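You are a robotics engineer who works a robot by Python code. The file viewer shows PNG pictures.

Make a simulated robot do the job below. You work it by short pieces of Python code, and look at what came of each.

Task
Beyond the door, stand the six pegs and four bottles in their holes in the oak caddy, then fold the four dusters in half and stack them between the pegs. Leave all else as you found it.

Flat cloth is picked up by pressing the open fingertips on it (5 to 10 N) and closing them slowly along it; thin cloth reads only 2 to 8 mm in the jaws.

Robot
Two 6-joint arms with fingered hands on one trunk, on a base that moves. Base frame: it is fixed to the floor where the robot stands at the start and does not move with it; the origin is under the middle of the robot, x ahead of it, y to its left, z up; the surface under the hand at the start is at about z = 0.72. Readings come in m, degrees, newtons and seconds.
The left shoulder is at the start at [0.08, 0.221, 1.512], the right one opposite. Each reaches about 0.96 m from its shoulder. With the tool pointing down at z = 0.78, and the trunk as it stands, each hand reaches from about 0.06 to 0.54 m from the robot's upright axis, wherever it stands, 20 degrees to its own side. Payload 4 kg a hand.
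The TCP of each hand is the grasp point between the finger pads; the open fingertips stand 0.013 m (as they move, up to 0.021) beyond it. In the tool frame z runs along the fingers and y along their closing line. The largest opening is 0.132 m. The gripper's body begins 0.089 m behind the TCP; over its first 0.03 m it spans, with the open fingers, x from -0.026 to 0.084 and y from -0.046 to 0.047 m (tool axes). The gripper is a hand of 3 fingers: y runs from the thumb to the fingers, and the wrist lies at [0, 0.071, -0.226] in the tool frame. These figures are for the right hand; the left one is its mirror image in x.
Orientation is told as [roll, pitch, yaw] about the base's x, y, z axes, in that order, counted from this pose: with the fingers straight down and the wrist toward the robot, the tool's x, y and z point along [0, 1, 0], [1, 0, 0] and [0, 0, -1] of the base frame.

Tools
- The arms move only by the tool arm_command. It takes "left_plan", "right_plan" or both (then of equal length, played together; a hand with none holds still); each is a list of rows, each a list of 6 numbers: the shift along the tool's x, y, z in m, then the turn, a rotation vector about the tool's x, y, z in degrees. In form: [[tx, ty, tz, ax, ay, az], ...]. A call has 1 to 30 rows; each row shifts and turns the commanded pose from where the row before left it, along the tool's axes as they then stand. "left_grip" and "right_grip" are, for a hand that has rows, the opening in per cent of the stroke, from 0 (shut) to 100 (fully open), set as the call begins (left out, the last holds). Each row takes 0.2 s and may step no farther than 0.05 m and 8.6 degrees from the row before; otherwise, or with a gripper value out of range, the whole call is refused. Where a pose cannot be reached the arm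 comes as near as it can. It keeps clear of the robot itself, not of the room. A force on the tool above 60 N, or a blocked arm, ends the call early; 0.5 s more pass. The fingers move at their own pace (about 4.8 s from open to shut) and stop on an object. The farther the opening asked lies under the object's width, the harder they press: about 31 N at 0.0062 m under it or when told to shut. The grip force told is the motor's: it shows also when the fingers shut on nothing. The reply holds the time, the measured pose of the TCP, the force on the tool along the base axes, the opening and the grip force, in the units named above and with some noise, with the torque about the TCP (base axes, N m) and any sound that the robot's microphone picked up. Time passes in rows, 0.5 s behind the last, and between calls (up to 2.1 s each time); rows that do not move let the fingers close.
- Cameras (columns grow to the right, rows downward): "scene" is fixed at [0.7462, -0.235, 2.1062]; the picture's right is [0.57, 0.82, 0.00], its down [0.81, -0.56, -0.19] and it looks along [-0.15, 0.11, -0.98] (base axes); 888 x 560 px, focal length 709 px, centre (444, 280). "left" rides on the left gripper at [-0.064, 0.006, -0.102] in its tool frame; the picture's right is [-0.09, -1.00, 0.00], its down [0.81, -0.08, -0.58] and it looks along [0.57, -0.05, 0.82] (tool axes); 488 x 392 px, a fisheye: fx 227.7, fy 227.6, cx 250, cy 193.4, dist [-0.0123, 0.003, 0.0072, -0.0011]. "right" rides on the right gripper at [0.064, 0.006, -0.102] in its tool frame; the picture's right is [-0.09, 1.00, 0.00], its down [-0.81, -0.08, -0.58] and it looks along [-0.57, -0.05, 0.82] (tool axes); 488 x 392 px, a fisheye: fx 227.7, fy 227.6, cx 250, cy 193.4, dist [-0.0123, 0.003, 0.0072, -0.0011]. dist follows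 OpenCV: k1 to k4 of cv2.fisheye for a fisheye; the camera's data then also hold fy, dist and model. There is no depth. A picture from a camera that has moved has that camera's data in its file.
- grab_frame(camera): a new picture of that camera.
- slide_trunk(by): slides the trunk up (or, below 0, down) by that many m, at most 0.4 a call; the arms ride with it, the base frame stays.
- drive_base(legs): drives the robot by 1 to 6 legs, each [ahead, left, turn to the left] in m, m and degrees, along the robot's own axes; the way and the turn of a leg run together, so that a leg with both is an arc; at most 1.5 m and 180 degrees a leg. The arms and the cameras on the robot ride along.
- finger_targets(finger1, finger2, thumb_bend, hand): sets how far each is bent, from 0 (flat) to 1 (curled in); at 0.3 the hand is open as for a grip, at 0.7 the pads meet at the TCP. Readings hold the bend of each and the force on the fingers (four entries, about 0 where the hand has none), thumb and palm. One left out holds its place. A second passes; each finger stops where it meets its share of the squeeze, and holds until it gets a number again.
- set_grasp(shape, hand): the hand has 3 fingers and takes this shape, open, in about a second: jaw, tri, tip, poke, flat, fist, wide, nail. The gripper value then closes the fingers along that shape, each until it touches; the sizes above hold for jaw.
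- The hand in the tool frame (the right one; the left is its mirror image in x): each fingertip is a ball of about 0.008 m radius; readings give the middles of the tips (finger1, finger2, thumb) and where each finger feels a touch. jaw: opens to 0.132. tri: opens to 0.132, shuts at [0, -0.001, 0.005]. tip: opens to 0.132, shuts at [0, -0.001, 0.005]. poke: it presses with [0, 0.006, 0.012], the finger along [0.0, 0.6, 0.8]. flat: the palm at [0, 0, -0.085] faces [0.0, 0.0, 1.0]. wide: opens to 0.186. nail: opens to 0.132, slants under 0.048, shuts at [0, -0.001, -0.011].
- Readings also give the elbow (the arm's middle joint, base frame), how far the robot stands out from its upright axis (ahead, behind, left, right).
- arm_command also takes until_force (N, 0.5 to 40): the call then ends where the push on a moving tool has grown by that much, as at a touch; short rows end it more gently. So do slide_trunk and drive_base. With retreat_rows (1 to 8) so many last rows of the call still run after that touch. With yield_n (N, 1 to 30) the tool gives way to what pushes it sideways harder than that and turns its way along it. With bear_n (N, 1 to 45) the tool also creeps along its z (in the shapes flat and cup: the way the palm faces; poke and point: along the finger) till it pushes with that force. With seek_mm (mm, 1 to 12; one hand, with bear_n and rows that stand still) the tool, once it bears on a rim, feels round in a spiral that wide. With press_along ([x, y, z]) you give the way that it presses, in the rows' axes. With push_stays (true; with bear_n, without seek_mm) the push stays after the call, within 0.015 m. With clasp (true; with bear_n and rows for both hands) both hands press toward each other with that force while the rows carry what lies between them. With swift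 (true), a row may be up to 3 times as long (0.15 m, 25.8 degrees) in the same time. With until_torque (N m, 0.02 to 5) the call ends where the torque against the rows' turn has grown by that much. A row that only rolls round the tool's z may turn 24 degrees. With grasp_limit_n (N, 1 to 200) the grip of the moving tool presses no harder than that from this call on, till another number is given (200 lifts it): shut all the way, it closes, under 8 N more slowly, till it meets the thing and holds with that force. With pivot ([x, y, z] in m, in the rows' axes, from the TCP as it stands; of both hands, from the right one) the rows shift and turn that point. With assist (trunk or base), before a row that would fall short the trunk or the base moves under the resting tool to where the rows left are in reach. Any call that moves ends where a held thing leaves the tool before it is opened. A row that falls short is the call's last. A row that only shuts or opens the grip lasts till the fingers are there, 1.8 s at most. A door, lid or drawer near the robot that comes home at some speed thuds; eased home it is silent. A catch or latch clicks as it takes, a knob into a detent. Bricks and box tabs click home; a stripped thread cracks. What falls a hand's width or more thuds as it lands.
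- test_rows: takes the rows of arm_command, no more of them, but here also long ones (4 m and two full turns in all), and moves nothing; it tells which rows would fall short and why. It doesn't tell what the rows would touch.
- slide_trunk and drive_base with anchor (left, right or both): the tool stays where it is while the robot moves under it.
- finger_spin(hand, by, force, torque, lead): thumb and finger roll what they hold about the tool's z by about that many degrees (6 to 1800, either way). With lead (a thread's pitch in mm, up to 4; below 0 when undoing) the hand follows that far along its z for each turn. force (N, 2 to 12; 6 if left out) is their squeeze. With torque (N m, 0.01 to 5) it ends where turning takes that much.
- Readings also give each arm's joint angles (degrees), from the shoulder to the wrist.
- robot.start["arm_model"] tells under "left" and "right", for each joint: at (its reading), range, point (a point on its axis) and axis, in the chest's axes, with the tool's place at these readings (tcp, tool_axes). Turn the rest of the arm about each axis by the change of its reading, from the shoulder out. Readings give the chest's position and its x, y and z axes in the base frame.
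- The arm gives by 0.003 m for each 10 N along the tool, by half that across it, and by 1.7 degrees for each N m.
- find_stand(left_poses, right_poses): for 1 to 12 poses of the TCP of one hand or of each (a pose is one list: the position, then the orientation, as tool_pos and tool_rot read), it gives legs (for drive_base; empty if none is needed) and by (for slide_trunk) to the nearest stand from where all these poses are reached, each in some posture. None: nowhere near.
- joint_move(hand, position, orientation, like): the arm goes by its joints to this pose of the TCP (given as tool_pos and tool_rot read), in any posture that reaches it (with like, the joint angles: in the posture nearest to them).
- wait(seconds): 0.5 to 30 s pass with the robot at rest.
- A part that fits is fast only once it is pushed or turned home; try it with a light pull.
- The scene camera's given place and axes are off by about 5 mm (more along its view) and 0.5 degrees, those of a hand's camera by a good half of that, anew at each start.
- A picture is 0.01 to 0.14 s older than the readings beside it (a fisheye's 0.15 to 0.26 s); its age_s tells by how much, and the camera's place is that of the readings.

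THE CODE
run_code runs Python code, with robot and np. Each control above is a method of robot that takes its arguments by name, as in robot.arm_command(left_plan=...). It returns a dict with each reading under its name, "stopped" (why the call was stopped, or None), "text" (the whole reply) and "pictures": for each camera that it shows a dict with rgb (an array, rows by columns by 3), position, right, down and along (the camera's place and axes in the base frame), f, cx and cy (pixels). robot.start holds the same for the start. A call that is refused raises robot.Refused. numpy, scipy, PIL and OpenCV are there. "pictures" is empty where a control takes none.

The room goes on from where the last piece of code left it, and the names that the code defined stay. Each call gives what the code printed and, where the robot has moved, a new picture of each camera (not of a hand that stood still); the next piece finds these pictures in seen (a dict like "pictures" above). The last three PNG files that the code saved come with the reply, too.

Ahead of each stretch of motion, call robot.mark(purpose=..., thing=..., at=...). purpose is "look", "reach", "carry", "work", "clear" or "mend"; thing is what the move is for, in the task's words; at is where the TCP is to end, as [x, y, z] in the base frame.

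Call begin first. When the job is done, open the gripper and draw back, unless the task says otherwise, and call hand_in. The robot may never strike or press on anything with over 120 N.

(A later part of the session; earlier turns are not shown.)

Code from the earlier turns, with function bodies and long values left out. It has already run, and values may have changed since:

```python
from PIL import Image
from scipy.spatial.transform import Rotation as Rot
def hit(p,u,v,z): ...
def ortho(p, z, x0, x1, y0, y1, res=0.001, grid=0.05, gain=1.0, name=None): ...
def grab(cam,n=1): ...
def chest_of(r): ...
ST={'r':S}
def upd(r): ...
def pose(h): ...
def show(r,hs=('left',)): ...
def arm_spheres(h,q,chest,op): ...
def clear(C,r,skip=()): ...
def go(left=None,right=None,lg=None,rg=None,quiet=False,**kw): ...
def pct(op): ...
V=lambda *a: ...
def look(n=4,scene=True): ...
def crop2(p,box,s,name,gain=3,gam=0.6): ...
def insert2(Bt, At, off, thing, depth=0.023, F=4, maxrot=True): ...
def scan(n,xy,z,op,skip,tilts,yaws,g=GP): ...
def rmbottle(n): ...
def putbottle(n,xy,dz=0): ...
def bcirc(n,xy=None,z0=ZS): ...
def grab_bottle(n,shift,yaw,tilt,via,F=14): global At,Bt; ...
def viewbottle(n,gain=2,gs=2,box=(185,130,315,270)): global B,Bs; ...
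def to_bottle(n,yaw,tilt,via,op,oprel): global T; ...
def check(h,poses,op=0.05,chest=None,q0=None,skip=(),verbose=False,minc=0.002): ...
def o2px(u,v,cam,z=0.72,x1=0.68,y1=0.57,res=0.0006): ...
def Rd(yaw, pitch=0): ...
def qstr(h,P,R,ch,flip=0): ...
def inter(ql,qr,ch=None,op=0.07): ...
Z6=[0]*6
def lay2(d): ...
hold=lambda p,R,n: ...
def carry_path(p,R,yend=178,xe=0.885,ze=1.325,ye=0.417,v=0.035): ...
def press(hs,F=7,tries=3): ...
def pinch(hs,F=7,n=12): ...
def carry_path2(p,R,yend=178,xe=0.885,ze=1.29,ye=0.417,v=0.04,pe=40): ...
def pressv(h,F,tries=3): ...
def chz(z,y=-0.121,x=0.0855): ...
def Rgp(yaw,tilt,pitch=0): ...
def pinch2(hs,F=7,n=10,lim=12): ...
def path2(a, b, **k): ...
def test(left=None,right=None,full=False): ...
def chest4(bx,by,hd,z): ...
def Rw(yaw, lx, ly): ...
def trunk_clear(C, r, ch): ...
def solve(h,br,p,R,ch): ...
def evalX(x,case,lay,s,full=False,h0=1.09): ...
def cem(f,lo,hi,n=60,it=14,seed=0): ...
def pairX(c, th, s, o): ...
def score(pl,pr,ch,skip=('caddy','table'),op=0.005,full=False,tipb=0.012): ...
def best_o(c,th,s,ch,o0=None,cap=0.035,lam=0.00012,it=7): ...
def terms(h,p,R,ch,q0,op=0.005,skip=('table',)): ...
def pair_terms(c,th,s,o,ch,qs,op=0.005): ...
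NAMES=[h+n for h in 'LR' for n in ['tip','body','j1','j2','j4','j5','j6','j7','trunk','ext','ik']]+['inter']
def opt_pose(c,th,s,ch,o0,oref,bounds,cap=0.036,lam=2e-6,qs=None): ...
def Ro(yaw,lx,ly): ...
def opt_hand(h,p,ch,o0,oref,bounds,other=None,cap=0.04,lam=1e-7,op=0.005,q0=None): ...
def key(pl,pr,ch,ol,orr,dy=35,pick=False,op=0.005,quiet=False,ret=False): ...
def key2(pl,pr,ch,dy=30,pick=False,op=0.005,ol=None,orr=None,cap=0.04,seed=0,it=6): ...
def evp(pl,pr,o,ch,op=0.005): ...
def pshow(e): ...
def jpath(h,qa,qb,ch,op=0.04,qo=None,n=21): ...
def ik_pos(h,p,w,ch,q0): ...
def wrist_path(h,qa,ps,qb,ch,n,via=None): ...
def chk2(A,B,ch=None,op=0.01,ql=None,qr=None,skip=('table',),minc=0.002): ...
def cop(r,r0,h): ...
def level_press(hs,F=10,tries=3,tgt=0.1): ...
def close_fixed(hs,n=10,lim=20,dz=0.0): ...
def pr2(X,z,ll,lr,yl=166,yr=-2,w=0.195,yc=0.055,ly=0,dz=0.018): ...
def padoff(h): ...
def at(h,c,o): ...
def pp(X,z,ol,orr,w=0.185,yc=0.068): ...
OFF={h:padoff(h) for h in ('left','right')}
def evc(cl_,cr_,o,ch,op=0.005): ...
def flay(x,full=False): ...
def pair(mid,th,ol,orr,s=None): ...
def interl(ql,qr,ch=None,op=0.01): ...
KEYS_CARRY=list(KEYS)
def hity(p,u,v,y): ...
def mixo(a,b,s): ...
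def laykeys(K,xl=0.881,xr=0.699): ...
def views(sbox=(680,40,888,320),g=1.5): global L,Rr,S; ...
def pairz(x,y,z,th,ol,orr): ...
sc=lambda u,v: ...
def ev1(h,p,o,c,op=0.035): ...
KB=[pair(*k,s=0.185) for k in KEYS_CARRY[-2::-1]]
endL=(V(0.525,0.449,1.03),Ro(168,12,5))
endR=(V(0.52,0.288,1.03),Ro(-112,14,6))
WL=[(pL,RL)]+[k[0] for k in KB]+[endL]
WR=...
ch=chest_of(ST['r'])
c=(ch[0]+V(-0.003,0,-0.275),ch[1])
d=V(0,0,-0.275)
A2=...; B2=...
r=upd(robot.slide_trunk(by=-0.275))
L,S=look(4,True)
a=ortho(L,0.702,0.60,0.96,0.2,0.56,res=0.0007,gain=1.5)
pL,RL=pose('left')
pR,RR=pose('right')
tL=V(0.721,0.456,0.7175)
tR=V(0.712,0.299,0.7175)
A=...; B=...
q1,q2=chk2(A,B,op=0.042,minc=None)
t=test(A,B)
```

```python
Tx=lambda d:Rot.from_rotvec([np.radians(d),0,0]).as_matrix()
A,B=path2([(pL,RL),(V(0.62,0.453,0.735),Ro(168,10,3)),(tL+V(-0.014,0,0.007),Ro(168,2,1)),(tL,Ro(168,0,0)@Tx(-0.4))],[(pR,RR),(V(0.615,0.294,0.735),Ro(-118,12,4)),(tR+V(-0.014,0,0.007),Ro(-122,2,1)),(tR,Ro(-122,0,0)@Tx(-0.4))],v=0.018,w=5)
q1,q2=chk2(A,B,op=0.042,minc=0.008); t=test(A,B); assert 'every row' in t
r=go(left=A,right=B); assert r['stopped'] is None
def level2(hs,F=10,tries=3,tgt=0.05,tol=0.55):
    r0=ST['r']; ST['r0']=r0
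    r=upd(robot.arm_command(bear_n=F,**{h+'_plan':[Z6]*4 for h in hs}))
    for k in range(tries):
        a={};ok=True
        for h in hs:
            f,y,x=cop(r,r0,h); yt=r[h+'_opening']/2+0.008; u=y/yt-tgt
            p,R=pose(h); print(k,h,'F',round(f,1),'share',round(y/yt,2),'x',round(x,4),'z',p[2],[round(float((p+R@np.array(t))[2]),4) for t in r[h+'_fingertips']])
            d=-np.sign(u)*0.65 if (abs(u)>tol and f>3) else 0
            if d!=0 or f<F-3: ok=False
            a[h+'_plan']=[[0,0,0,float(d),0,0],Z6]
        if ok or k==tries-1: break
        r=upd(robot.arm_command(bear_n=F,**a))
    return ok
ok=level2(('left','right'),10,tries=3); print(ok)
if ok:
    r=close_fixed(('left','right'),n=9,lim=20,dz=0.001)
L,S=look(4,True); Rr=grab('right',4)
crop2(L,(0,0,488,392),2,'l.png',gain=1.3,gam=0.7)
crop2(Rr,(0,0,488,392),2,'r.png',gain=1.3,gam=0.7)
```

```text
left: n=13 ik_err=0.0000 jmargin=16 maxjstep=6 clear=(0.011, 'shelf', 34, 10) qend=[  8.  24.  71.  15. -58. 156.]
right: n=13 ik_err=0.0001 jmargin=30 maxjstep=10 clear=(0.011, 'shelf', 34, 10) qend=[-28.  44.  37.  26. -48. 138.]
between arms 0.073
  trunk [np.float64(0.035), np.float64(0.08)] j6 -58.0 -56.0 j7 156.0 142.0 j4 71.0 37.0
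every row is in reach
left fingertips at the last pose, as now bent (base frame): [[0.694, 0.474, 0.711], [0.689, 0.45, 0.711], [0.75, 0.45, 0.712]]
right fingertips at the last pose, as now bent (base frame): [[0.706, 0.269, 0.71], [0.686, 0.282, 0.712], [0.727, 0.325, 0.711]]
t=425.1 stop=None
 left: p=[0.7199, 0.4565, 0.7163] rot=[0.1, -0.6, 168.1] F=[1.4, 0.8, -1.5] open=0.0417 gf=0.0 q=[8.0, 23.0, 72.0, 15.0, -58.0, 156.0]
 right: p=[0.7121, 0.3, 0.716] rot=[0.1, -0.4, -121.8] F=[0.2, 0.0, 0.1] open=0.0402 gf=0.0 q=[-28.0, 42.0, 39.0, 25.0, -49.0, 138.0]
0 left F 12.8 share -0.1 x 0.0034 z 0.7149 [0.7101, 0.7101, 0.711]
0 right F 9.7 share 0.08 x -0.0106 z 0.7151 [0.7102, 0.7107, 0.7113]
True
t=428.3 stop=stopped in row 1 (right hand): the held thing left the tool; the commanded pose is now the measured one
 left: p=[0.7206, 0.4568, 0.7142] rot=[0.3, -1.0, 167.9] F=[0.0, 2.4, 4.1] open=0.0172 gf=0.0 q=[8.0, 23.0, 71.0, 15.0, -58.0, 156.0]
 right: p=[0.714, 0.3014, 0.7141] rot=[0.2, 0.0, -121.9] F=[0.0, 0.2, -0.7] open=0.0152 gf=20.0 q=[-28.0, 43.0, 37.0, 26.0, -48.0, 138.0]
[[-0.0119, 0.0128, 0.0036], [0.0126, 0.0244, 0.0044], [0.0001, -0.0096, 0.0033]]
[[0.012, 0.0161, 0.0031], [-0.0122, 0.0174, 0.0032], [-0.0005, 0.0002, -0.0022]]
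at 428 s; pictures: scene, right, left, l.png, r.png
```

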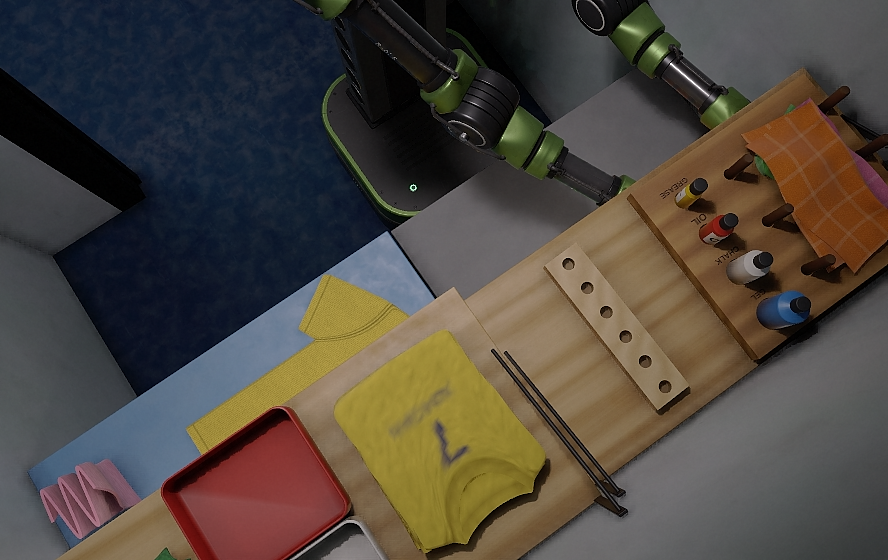

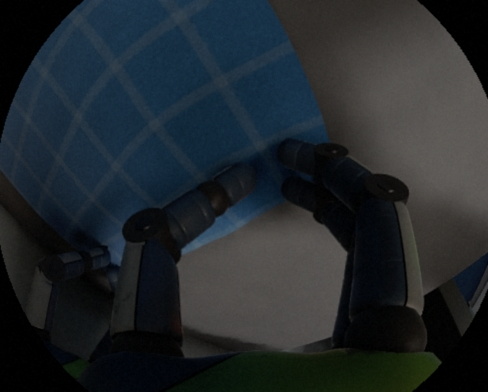

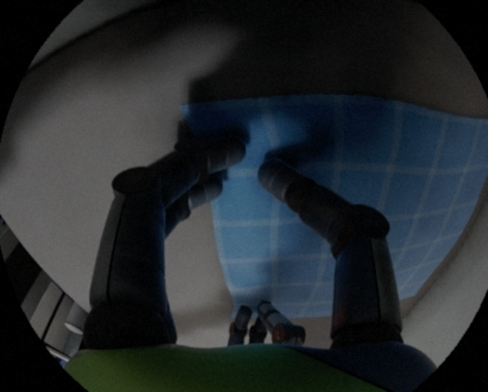

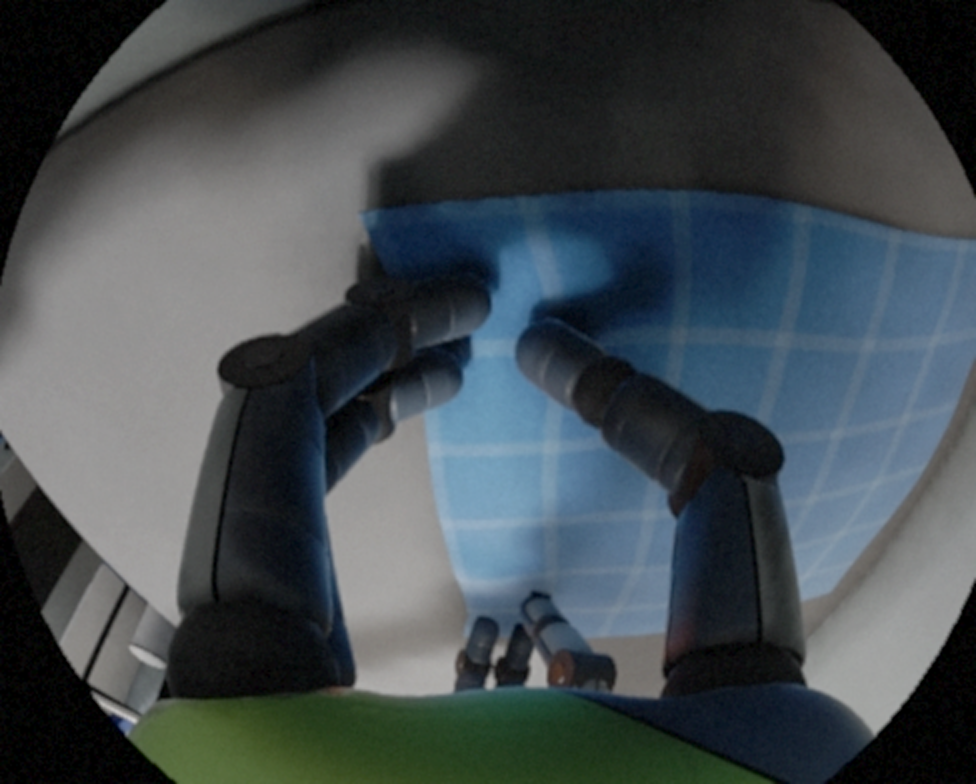

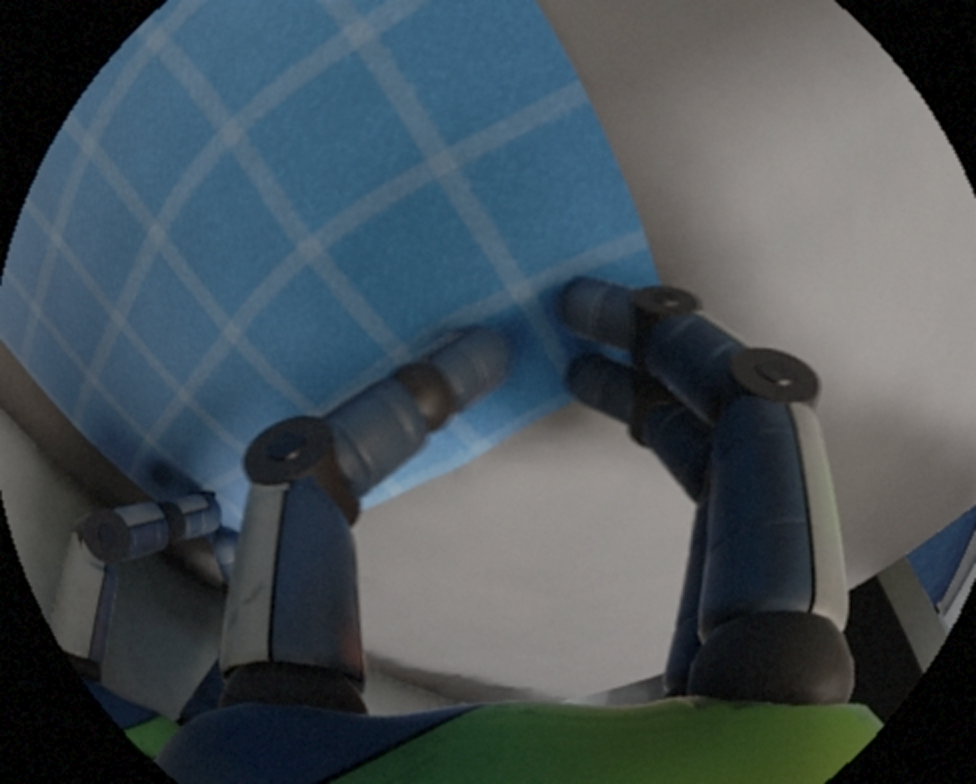

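```python
robot.mark(purpose='mend',thing='blue duster',at=[0.722,0.456,0.715])
pL,RL=pose('left'); pR,RR=pose('right')
tL=V(0.723,0.456,0.7178); tR=V(0.714,0.301,0.7178)
A=[(tL,Ro(168,0,0)@Tx(-0.4))]*7; B=[(tR,Ro(-122,0,0)@Tx(-0.4))]*7
r=go(left=A,right=B,lg=pct(0.046),rg=pct(0.046))
print(r['left_fingertips'],r['right_fingertips'])
ok=level2(('left','right'),10,tries=3); print(ok)
if ok:
    r=close_fixed(('left','right'),n=10,lim=20,dz=0.001)
L,S=look(4,True); Rr=grab('right',4)
crop2(L,(0,0,488,392),2,'l.png',gain=1.6,gam=0.7)
crop2(Rr,(0,0,488,392),2,'r.png',gain=1.6,gam=0.7)
```

```text
t=429.9 stop=None
 left: p=[0.722, 0.4558, 0.7153] rot=[0.0, -0.3, 168.0] F=[2.0, 0.8, -0.8] open=0.046 gf=0.1 q=[8.0, 23.0, 72.0, 15.0, -58.0, 156.0]
 right: p=[0.714, 0.3016, 0.7178] rot=[0.2, -0.6, -121.9] F=[-0.1, 0.0, -0.5] open=0.0456 gf=0.0 q=[-28.0, 43.0, 38.0, 25.0, -49.0, 138.0]
[[-0.0119, 0.0311, 0.0051], [0.0123, 0.0312, 0.0047], [-0.0001, -0.0316, 0.0043]] [[0.0119, 0.031, 0.0048], [-0.0124, 0.0306, 0.0048], [-0.0004, -0.0324, 0.0041]]
0 left F 10.4 share -0.85 x 0.0111 z 0.7146 [0.7094, 0.7095, 0.7109]
0 right F 14.2 share 0.27 x -0.0003 z 0.7153 [0.7102, 0.711, 0.7109]
1 left F 12.2 share -0.11 x 0.0131 z 0.7146 [0.7091, 0.7092, 0.7104]
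1 right F 9.9 share 0.12 x 0.0006 z 0.7151 [0.7101, 0.7103, 0.7105]
True
t=437.1 stop=None
 left: p=[0.7213, 0.4566, 0.7127] rot=[-0.3, 0.4, 168.1] F=[-3.3, 1.9, 10.3] open=0.0109 gf=19.6 q=[8.0, 23.0, 71.0, 15.0, -56.0, 156.0]
 right: p=[0.714, 0.3015, 0.7132] rot=[0.4, -0.5, -122.0] F=[-1.7, -0.1, 6.4] open=0.0062 gf=20.4 q=[-28.0, 45.0, 35.0, 26.0, -46.0, 137.0]
[[-0.0119, 0.0046, 0.0031], [0.012, 0.0055, 0.0004], [0.0, -0.0068, 0.0004]]
[[0.0115, 0.0139, 0.003], [-0.011, 0.0123, 0.0033], [0.0001, -0.0004, 0.0012]]
at 437 s; pictures: scene, right, left, l.png, r.png
```

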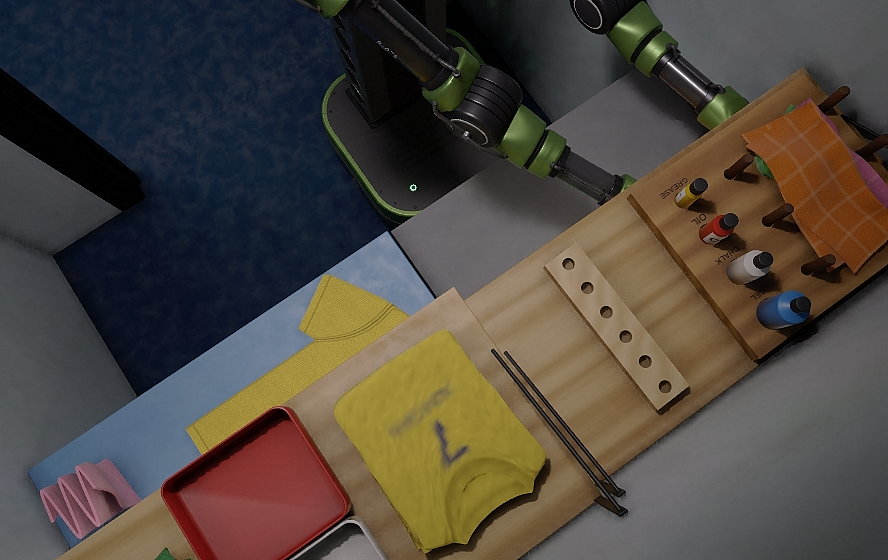

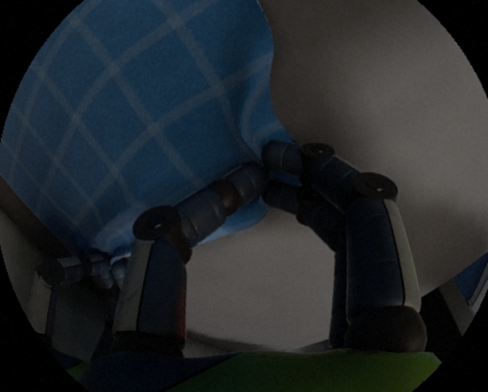

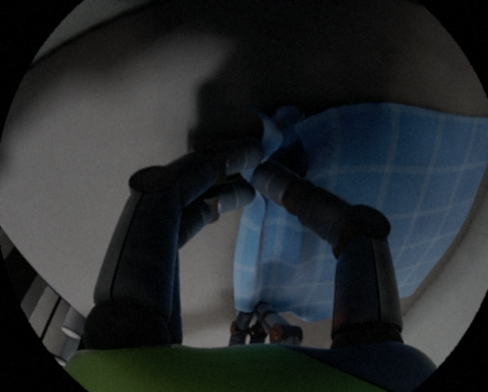

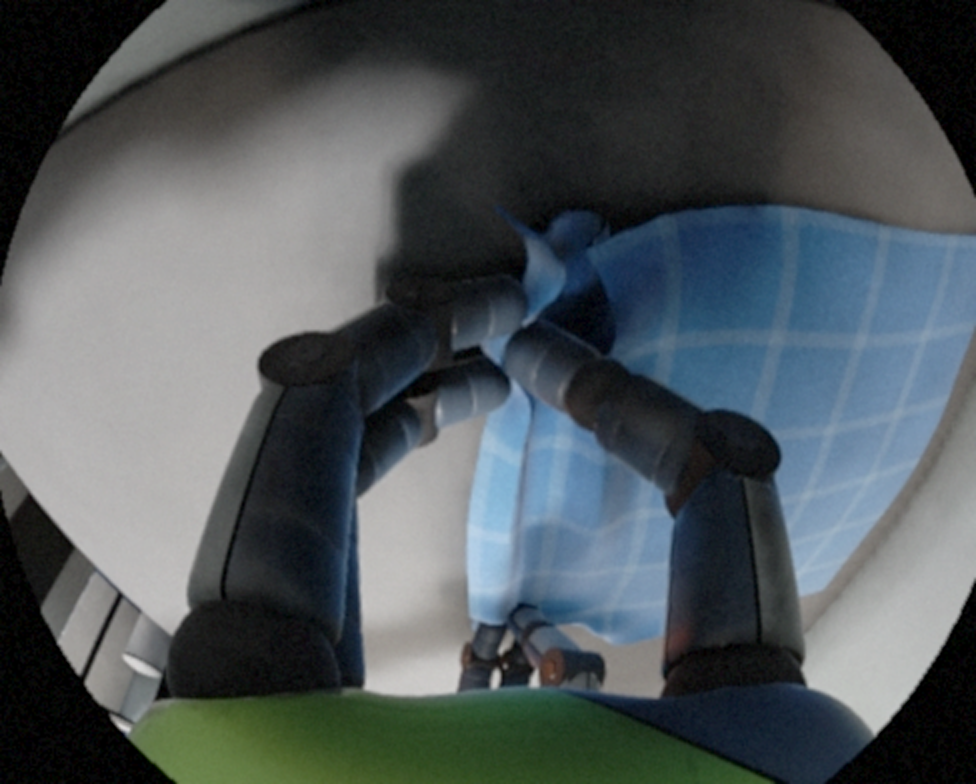

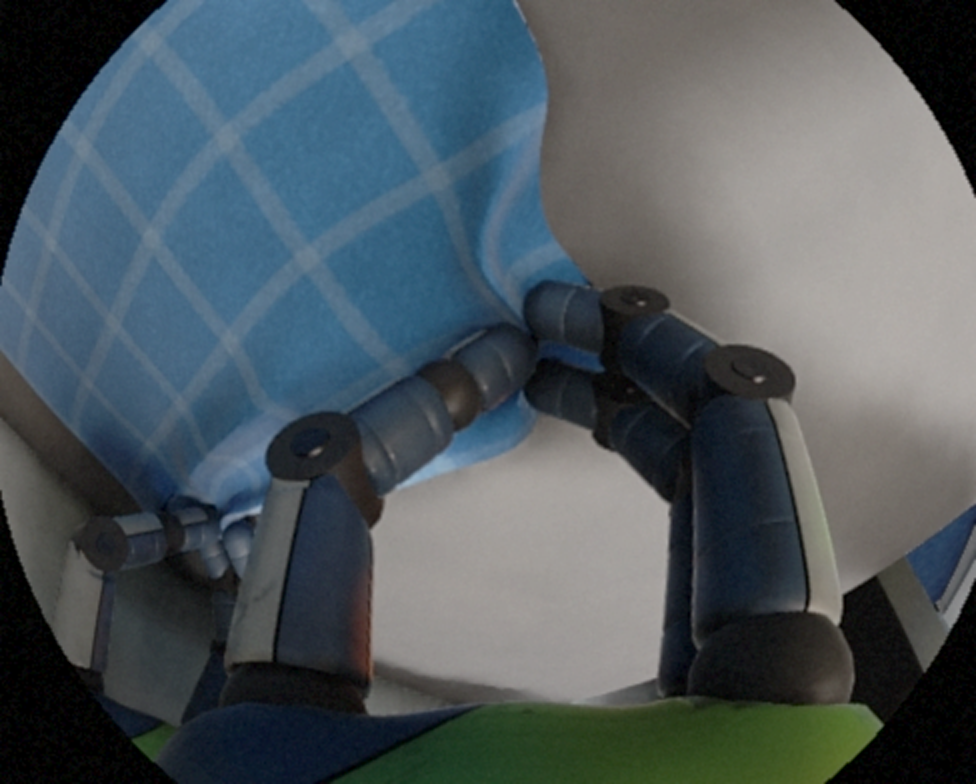

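```python
robot.mark(purpose='carry',thing='blue duster',at=[0.442,0.456,0.72])
pL,RL=pose('left'); pR,RR=pose('right')
A,B=path2([(pL,RL),(pL+V(-0.006,0,0.009),RL),(pL+V(-0.06,0,0.011),RL)],[(pR,RR),(pR+V(-0.006,0,0.009),RR),(pR+V(-0.06,-0.002,0.011),RR)],v=0.014,w=4,blend=0.4)
q1,q2=chk2(A,B,op=0.01,minc=0.005)
r=go(left=A,right=B)
L,S=look(4,True); Rr=grab('right',4)
crop2(L,(0,0,488,392),2,'l.png',gain=1.6,gam=0.7)
crop2(Rr,(0,0,488,392),2,'r.png',gain=1.6,gam=0.7)
```

```text
left: n=6 ik_err=0.0001 jmargin=15 maxjstep=4 clear=(0.011, 'shelf', 34, 1) qend=[  9.  14.  86.  15. -62. 157.]
right: n=6 ik_err=0.0001 jmargin=26 maxjstep=7 clear=(0.008, 'shelf', 34, 4) qend=[-31.  31.  61.  20. -57. 146.]
between arms 0.077
  trunk [np.float64(0.172), np.float64(0.211)] j6 -62.0 -57.0 j7 157.0 146.0 j4 72.0 37.0
t=438.7 stop=None
 left: p=[0.6618, 0.4559, 0.719] rot=[0.0, 0.4, 168.0] F=[2.0, -1.0, -0.8] open=0.0055 gf=20.1 q=[9.0, 13.0, 87.0, 15.0, -62.0, 156.0]
 right: p=[0.6542, 0.2994, 0.7205] rot=[0.2, -0.5, -121.9] F=[0.6, 2.1, -0.8] open=0.0059 gf=20.2 q=[-31.0, 30.0, 61.0, 20.0, -57.0, 146.0]
at 439 s; pictures: scene, right, left, l.png, r.png
```

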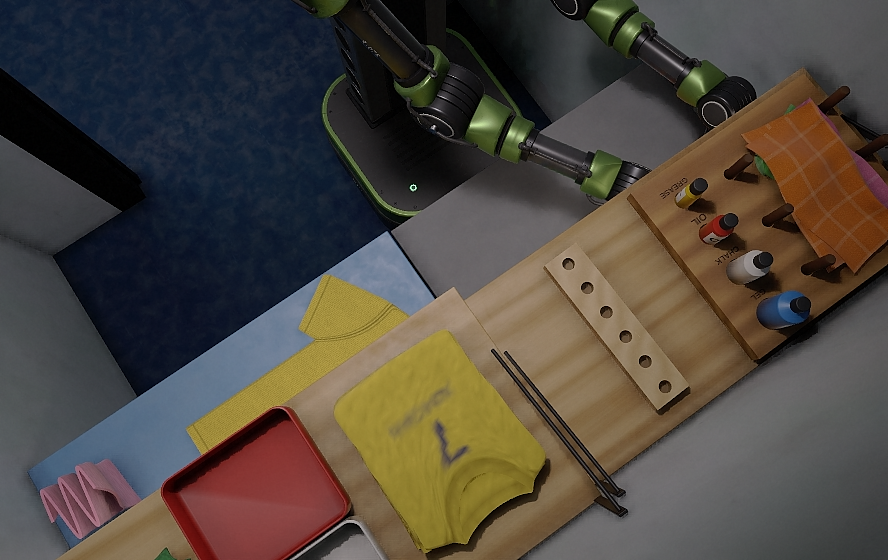

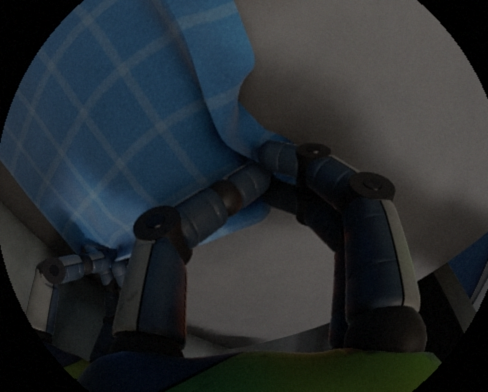

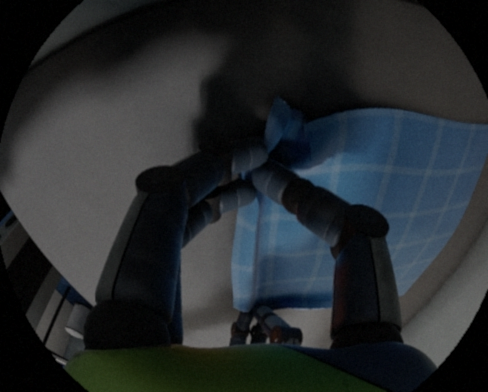

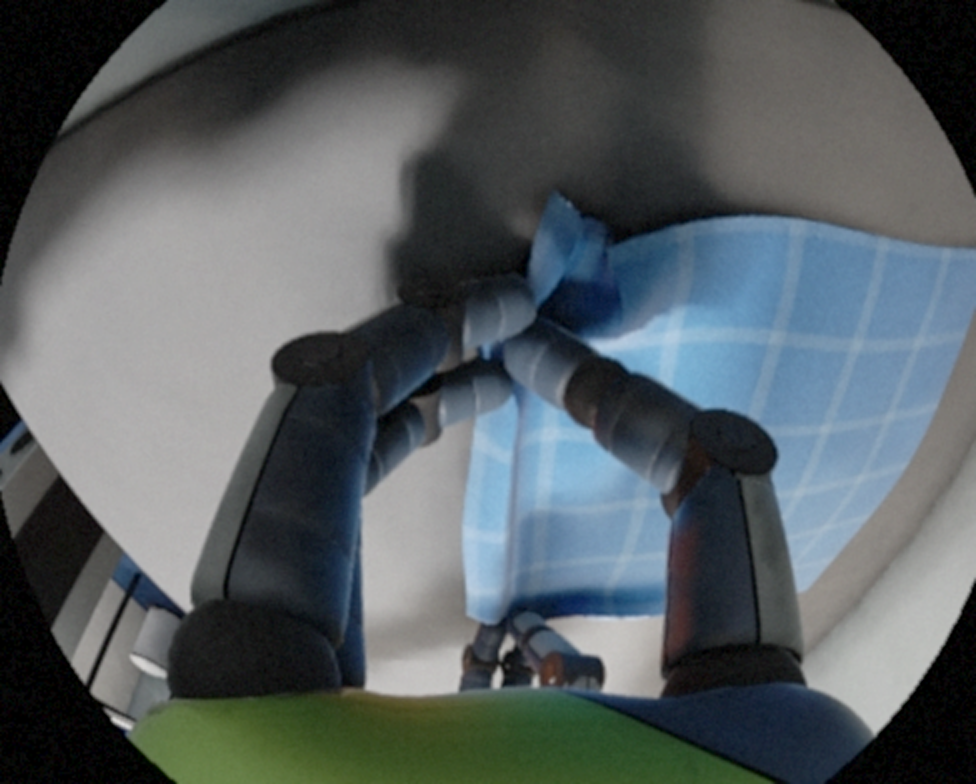

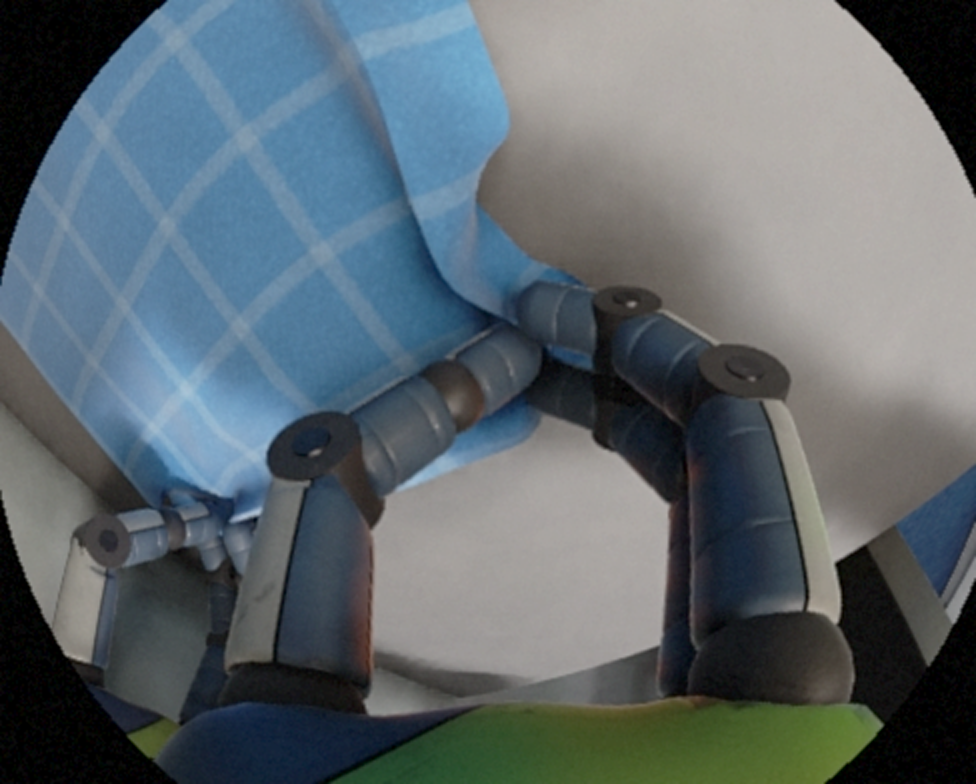

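```python
a=ortho(L,0.702,0.60,0.94,0.2,0.54,res=0.0006,gain=1.8); b=ortho(Rr,0.702,0.60,0.94,0.2,0.54,res=0.0006,gain=1.8)
Image.fromarray(np.hstack([a,b])).save('l.png')
for h in ('left','right'):
    OFF[h]=padoff(h); p,R=pose(h); print(h,OFF[h],p+R@OFF[h])
```

```text
left [-0.       -0.002175  0.0022  ] [0.66394244 0.45544461 0.71681524]
right [0.       0.006375 0.001875] [0.65082824 0.29397066 0.71868071]
at 439 s; pictures: l.png
```

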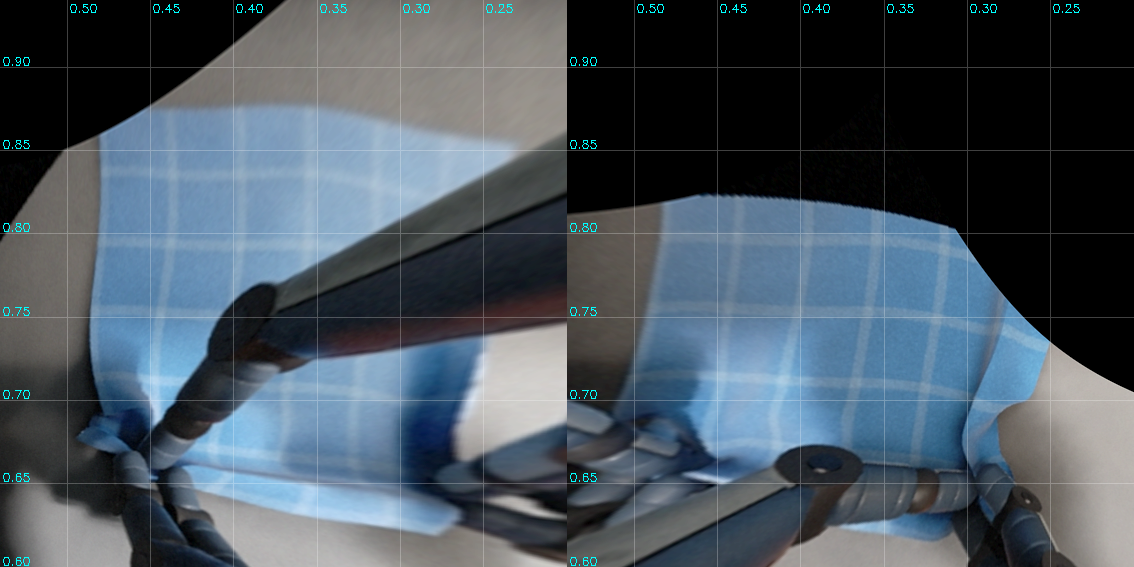

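```python
pL,RL=pose('left'); pR,RR=pose('right')
def bk(x,z,ol,orr,dx=0.006,yl=0.455,s=0.161):
    return at('left',V(x+dx/2,yl,z),ol),at('right',V(x-dx/2,yl-s,z),orr)
KK=[bk(0.605,0.722,(168,5,1),(-121,6,1),dx=0.011),bk(0.565,0.755,(168,12,2),(-119,14,3),dx=0.008),bk(0.548,0.81,(168,16,3),(-117,18,4)),bk(0.545,0.855,(168,18,3),(-116,20,4))]
A,B=path2([(pL,RL)]+[k[0] for k in KK],[(pR,RR)]+[k[1] for k in KK],v=0.018,w=4,blend=0.7)
q1,q2=chk2(A,B,op=0.01,minc=0.005); t=test(A,B); assert 'every row' in t
r=go(left=A,right=B)
views((500,0,780,260))
```

```text
left: n=13 ik_err=0.0000 jmargin=16 maxjstep=5 clear=(0.014, 'wallL', 30, 0) qend=[ 12. -10. 131.  17. -66. 154.]
right: n=13 ik_err=0.0000 jmargin=21 maxjstep=6 clear=(0.015, 'shelf', 34, 0) qend=[-41.   8. 112.   9. -66. 151.]
between arms 0.079
  trunk [np.float64(0.042), np.float64(0.089)] j6 -66.0 -66.0 j7 156.0 151.0 j4 89.0 64.0
every row is in reach
left fingertips at the last pose, as now bent (base frame): [[0.547, 0.467, 0.852], [0.539, 0.444, 0.852], [0.553, 0.453, 0.858]]
right fingertips at the last pose, as now bent (base frame): [[0.55, 0.283, 0.855], [0.53, 0.294, 0.849], [0.544, 0.298, 0.856]]
t=441.9 stop=None
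 left: p=[0.5453, 0.455, 0.8559] rot=[-6.6, 16.7, 167.1] F=[1.3, -0.7, -1.3] open=0.0051 gf=20.4 q=[13.0, -10.0, 131.0, 18.0, -67.0, 154.0]
 right: p=[0.5436, 0.2989, 0.8575] rot=[16.0, 12.3, -114.5] F=[-0.5, 2.7, -0.6] open=0.0051 gf=19.8 q=[-41.0, 8.0, 112.0, 9.0, -66.0, 151.0]
at 442 s; pictures: scene, right, left, s.png, l.png, r.png
```

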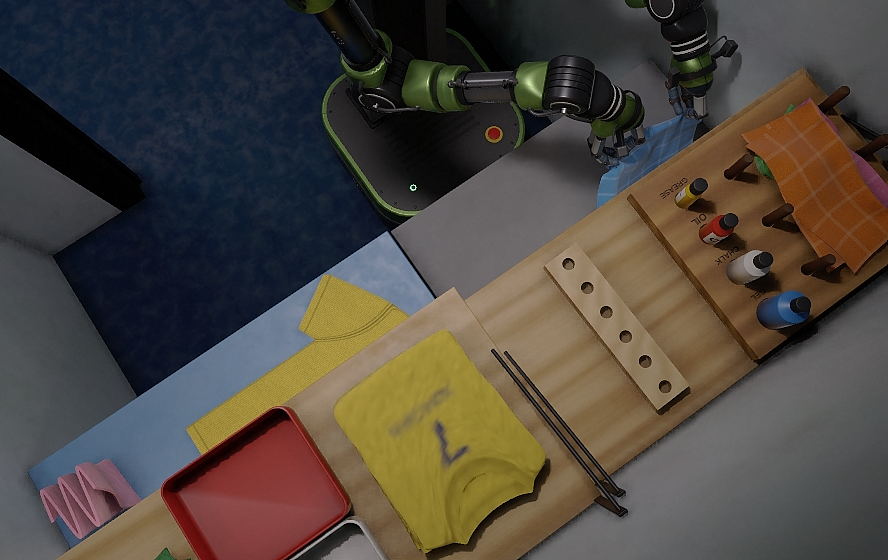

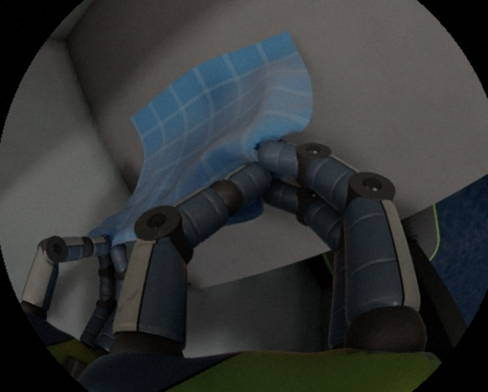

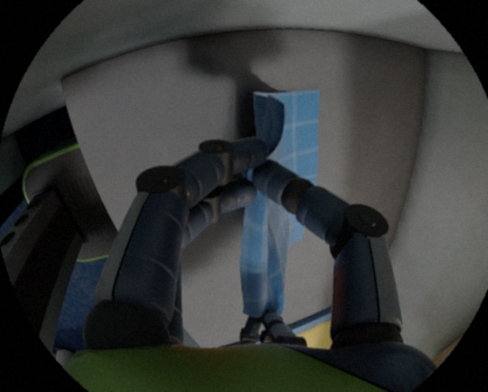

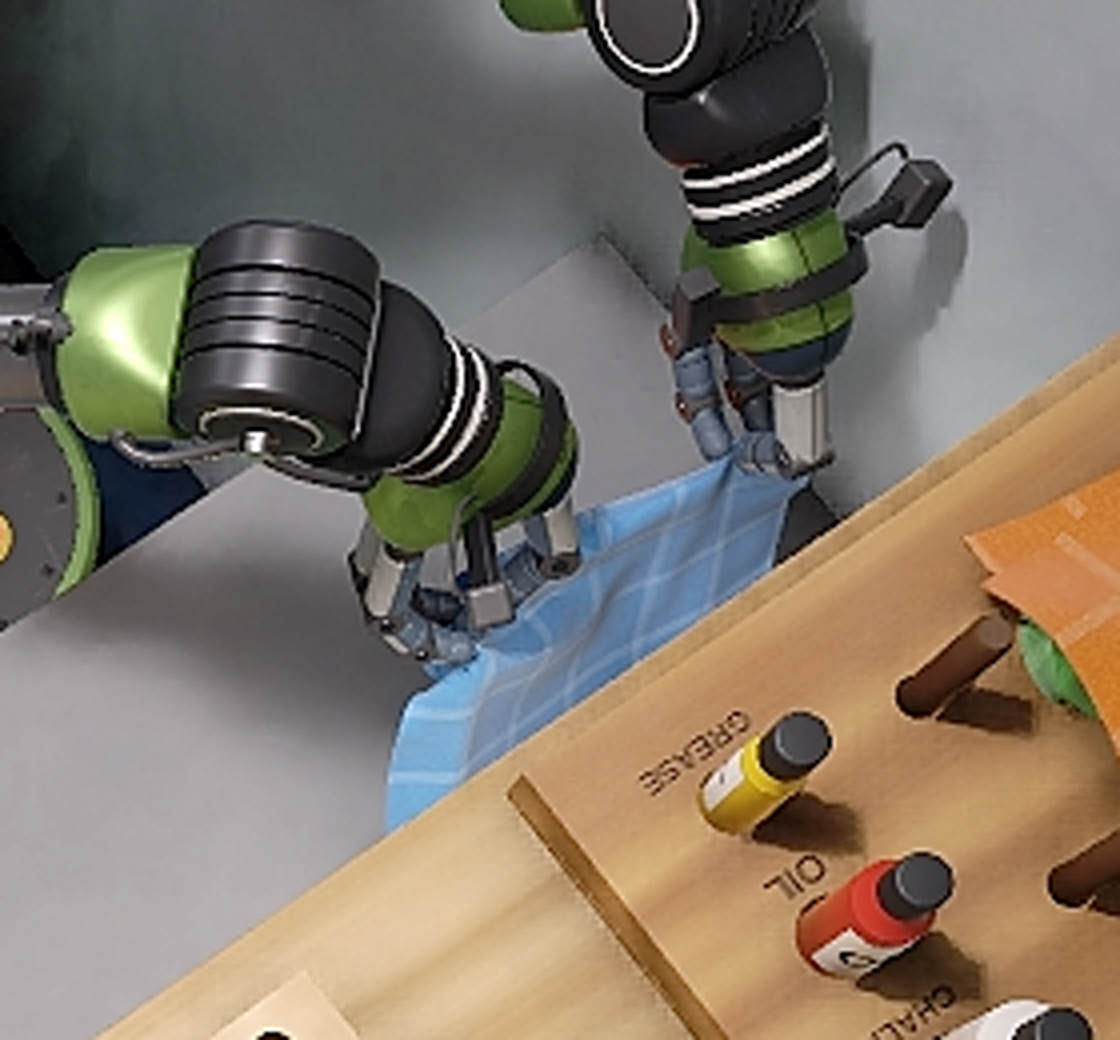

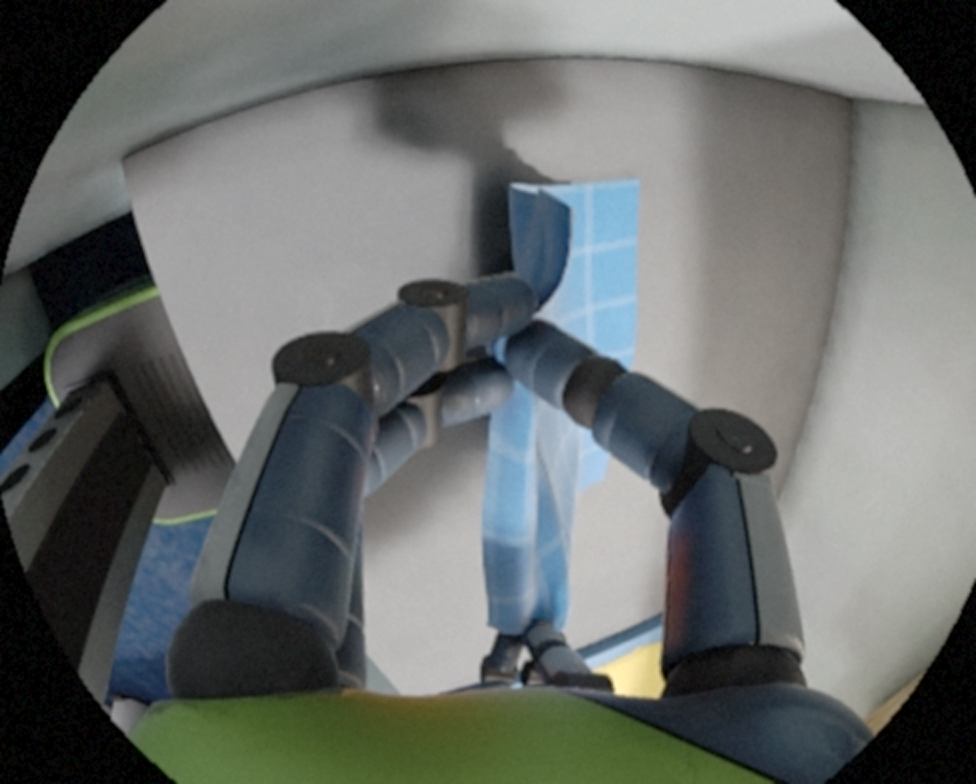

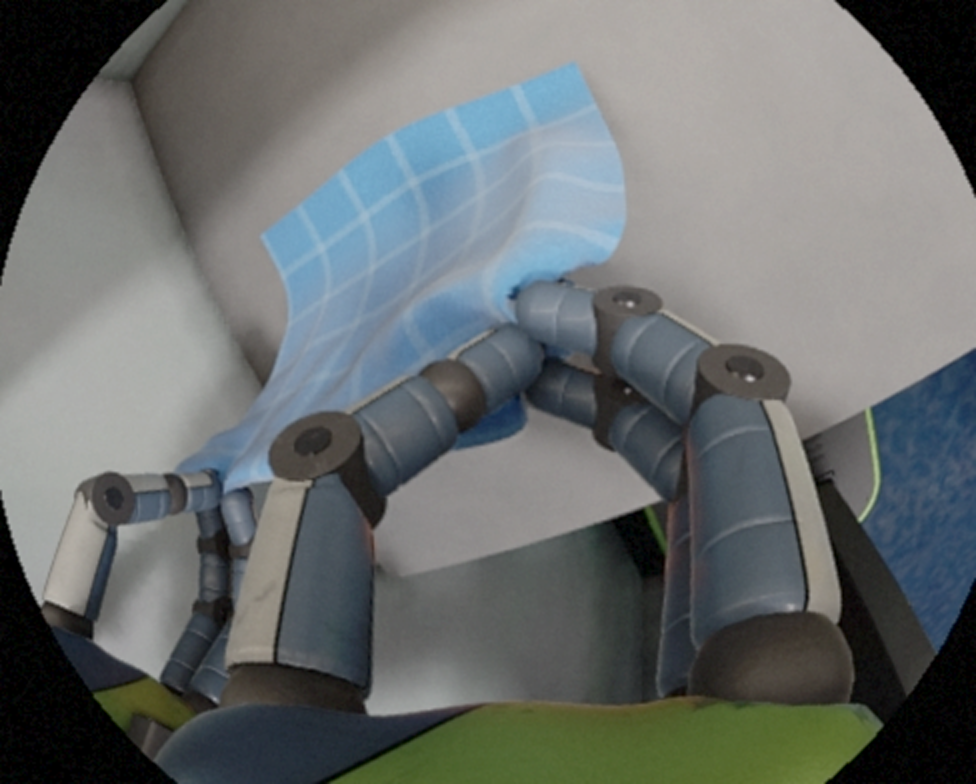

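```python
print(hit(Rr,578/2,63/2,0.702).round(3),hit(Rr,262/2,237/2,0.702).round(3),hit(Rr,392/2,135/2,0.702).round(3),hit(L,638/2,180/2,0.702).round(3))
pL,RL=pose('left'); pR,RR=pose('right')
KK=[bk(0.50,0.815,(168,16,3),(-116,18,4),s=0.16),bk(0.46,0.762,(168,11,2),(-115,12,3),s=0.16),bk(0.438,0.719,(168,5,1),(-114,5,1),s=0.16)]
A,B=path2([(pL,RL)]+[k[0] for k in KK],[(pR,RR)]+[k[1] for k in KK],v=0.016,w=4,blend=0.7)
q1,q2=chk2(A,B,op=0.01,minc=0.005); t=test(A,B)
```

```text
[0.66  0.225 0.702] [0.69  0.476 0.702] [0.684 0.346 0.702] [0.688 0.473 0.702]
left: n=12 ik_err=0.0001 jmargin=16 maxjstep=2 clear=(0.016, 'wallL', 30, 11) qend=[ 17. -23. 122.  22. -60. 146.]
right: n=12 ik_err=0.0001 jmargin=15 maxjstep=2 clear=(0.061, 'shelf', 30, 0) qend=[-47.   0. 102.  12. -61. 157.]
between arms 0.077
  trunk [np.float64(0.003), np.float64(0.063)] j6 -66.0 -66.0 j7 154.0 157.0 j4 122.0 102.0
left hand would fall short: row 10, 11, 12 (row 10: the arm would meet the robot's body; short by 0.013 m and 2.0 degrees; the last pose is in reach with the trunk moved by -0.05 m; with assist the robot looks for a place from which the rows are in reach)
left fingertips at the last pose, as now bent (base frame): [[0.44, 0.468, 0.716], [0.432, 0.445, 0.718], [0.446, 0.454, 0.721]]
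right fingertip
at 442 s; pictures: scene
```

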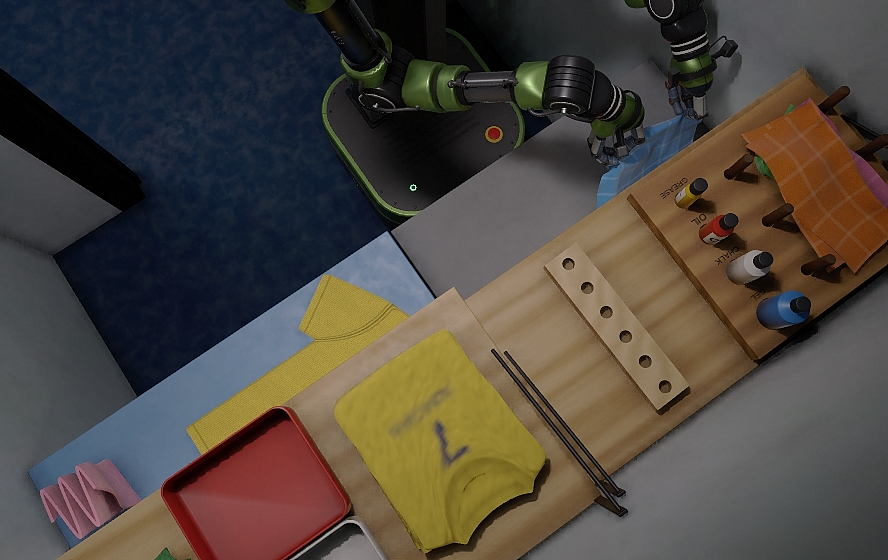

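```python
KK=[bk(0.508,0.818,(168,13,4),(-116,18,4),s=0.16,dx=0.012),bk(0.473,0.764,(168,6,4),(-116,12,3),s=0.159,dx=0.018),bk(0.452,0.719,(168,1,3),(-116,4,1),s=0.159,dx=0.022)]
A,B=path2([(pL,RL)]+[k[0] for k in KK],[(pR,RR)]+[k[1] for k in KK],v=0.016,w=4,blend=0.7)
q1,q2=chk2(A,B,op=0.01,minc=0.005); t=test(A,B); assert 'every row' in t
r=go(left=A,right=B)
views((500,0,780,260))
```

```text
left: n=12 ik_err=0.0001 jmargin=16 maxjstep=2 clear=(0.02, 'wallL', 30, 11) qend=[ 13. -18. 119.  15. -64. 152.]
right: n=12 ik_err=0.0001 jmargin=13 maxjstep=2 clear=(0.06, 'shelf', 30, 0) qend=[-46.   1. 101.  11. -61. 159.]
between arms 0.075
  trunk [np.float64(0.019), np.float64(0.064)] j6 -67.0 -66.0 j7 154.0 159.0 j4 119.0 101.0
every row is in reach
left fingertips at the last pose, as now bent (base frame): [[0.462, 0.468, 0.717], [0.454, 0.445, 0.719], [0.468, 0.454, 0.72]]
right fingertips at the last pose, as now bent (base frame): [[0.451, 0.285, 0.718], [0.429, 0.295, 0.716], [0.444, 0.301, 0.719]]
t=445.2 stop=None
 left: p=[0.4611, 0.455, 0.7218] rot=[-3.6, 0.5, 168.2] F=[0.9, 0.3, -0.6] open=0.0047 gf=19.3 q=[13.0, -18.0, 120.0, 15.0, -64.0, 152.0]
 right: p=[0.4445, 0.3014, 0.7208] rot=[3.6, 3.0, -116.0] F=[0.7, 2.4, -0.7] open=0.0051 gf=20.3 q=[-47.0, 1.0, 101.0, 11.0, -60.0, 159.0]
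at 445 s; pictures: scene, right, left, s.png, l.png, r.png
```

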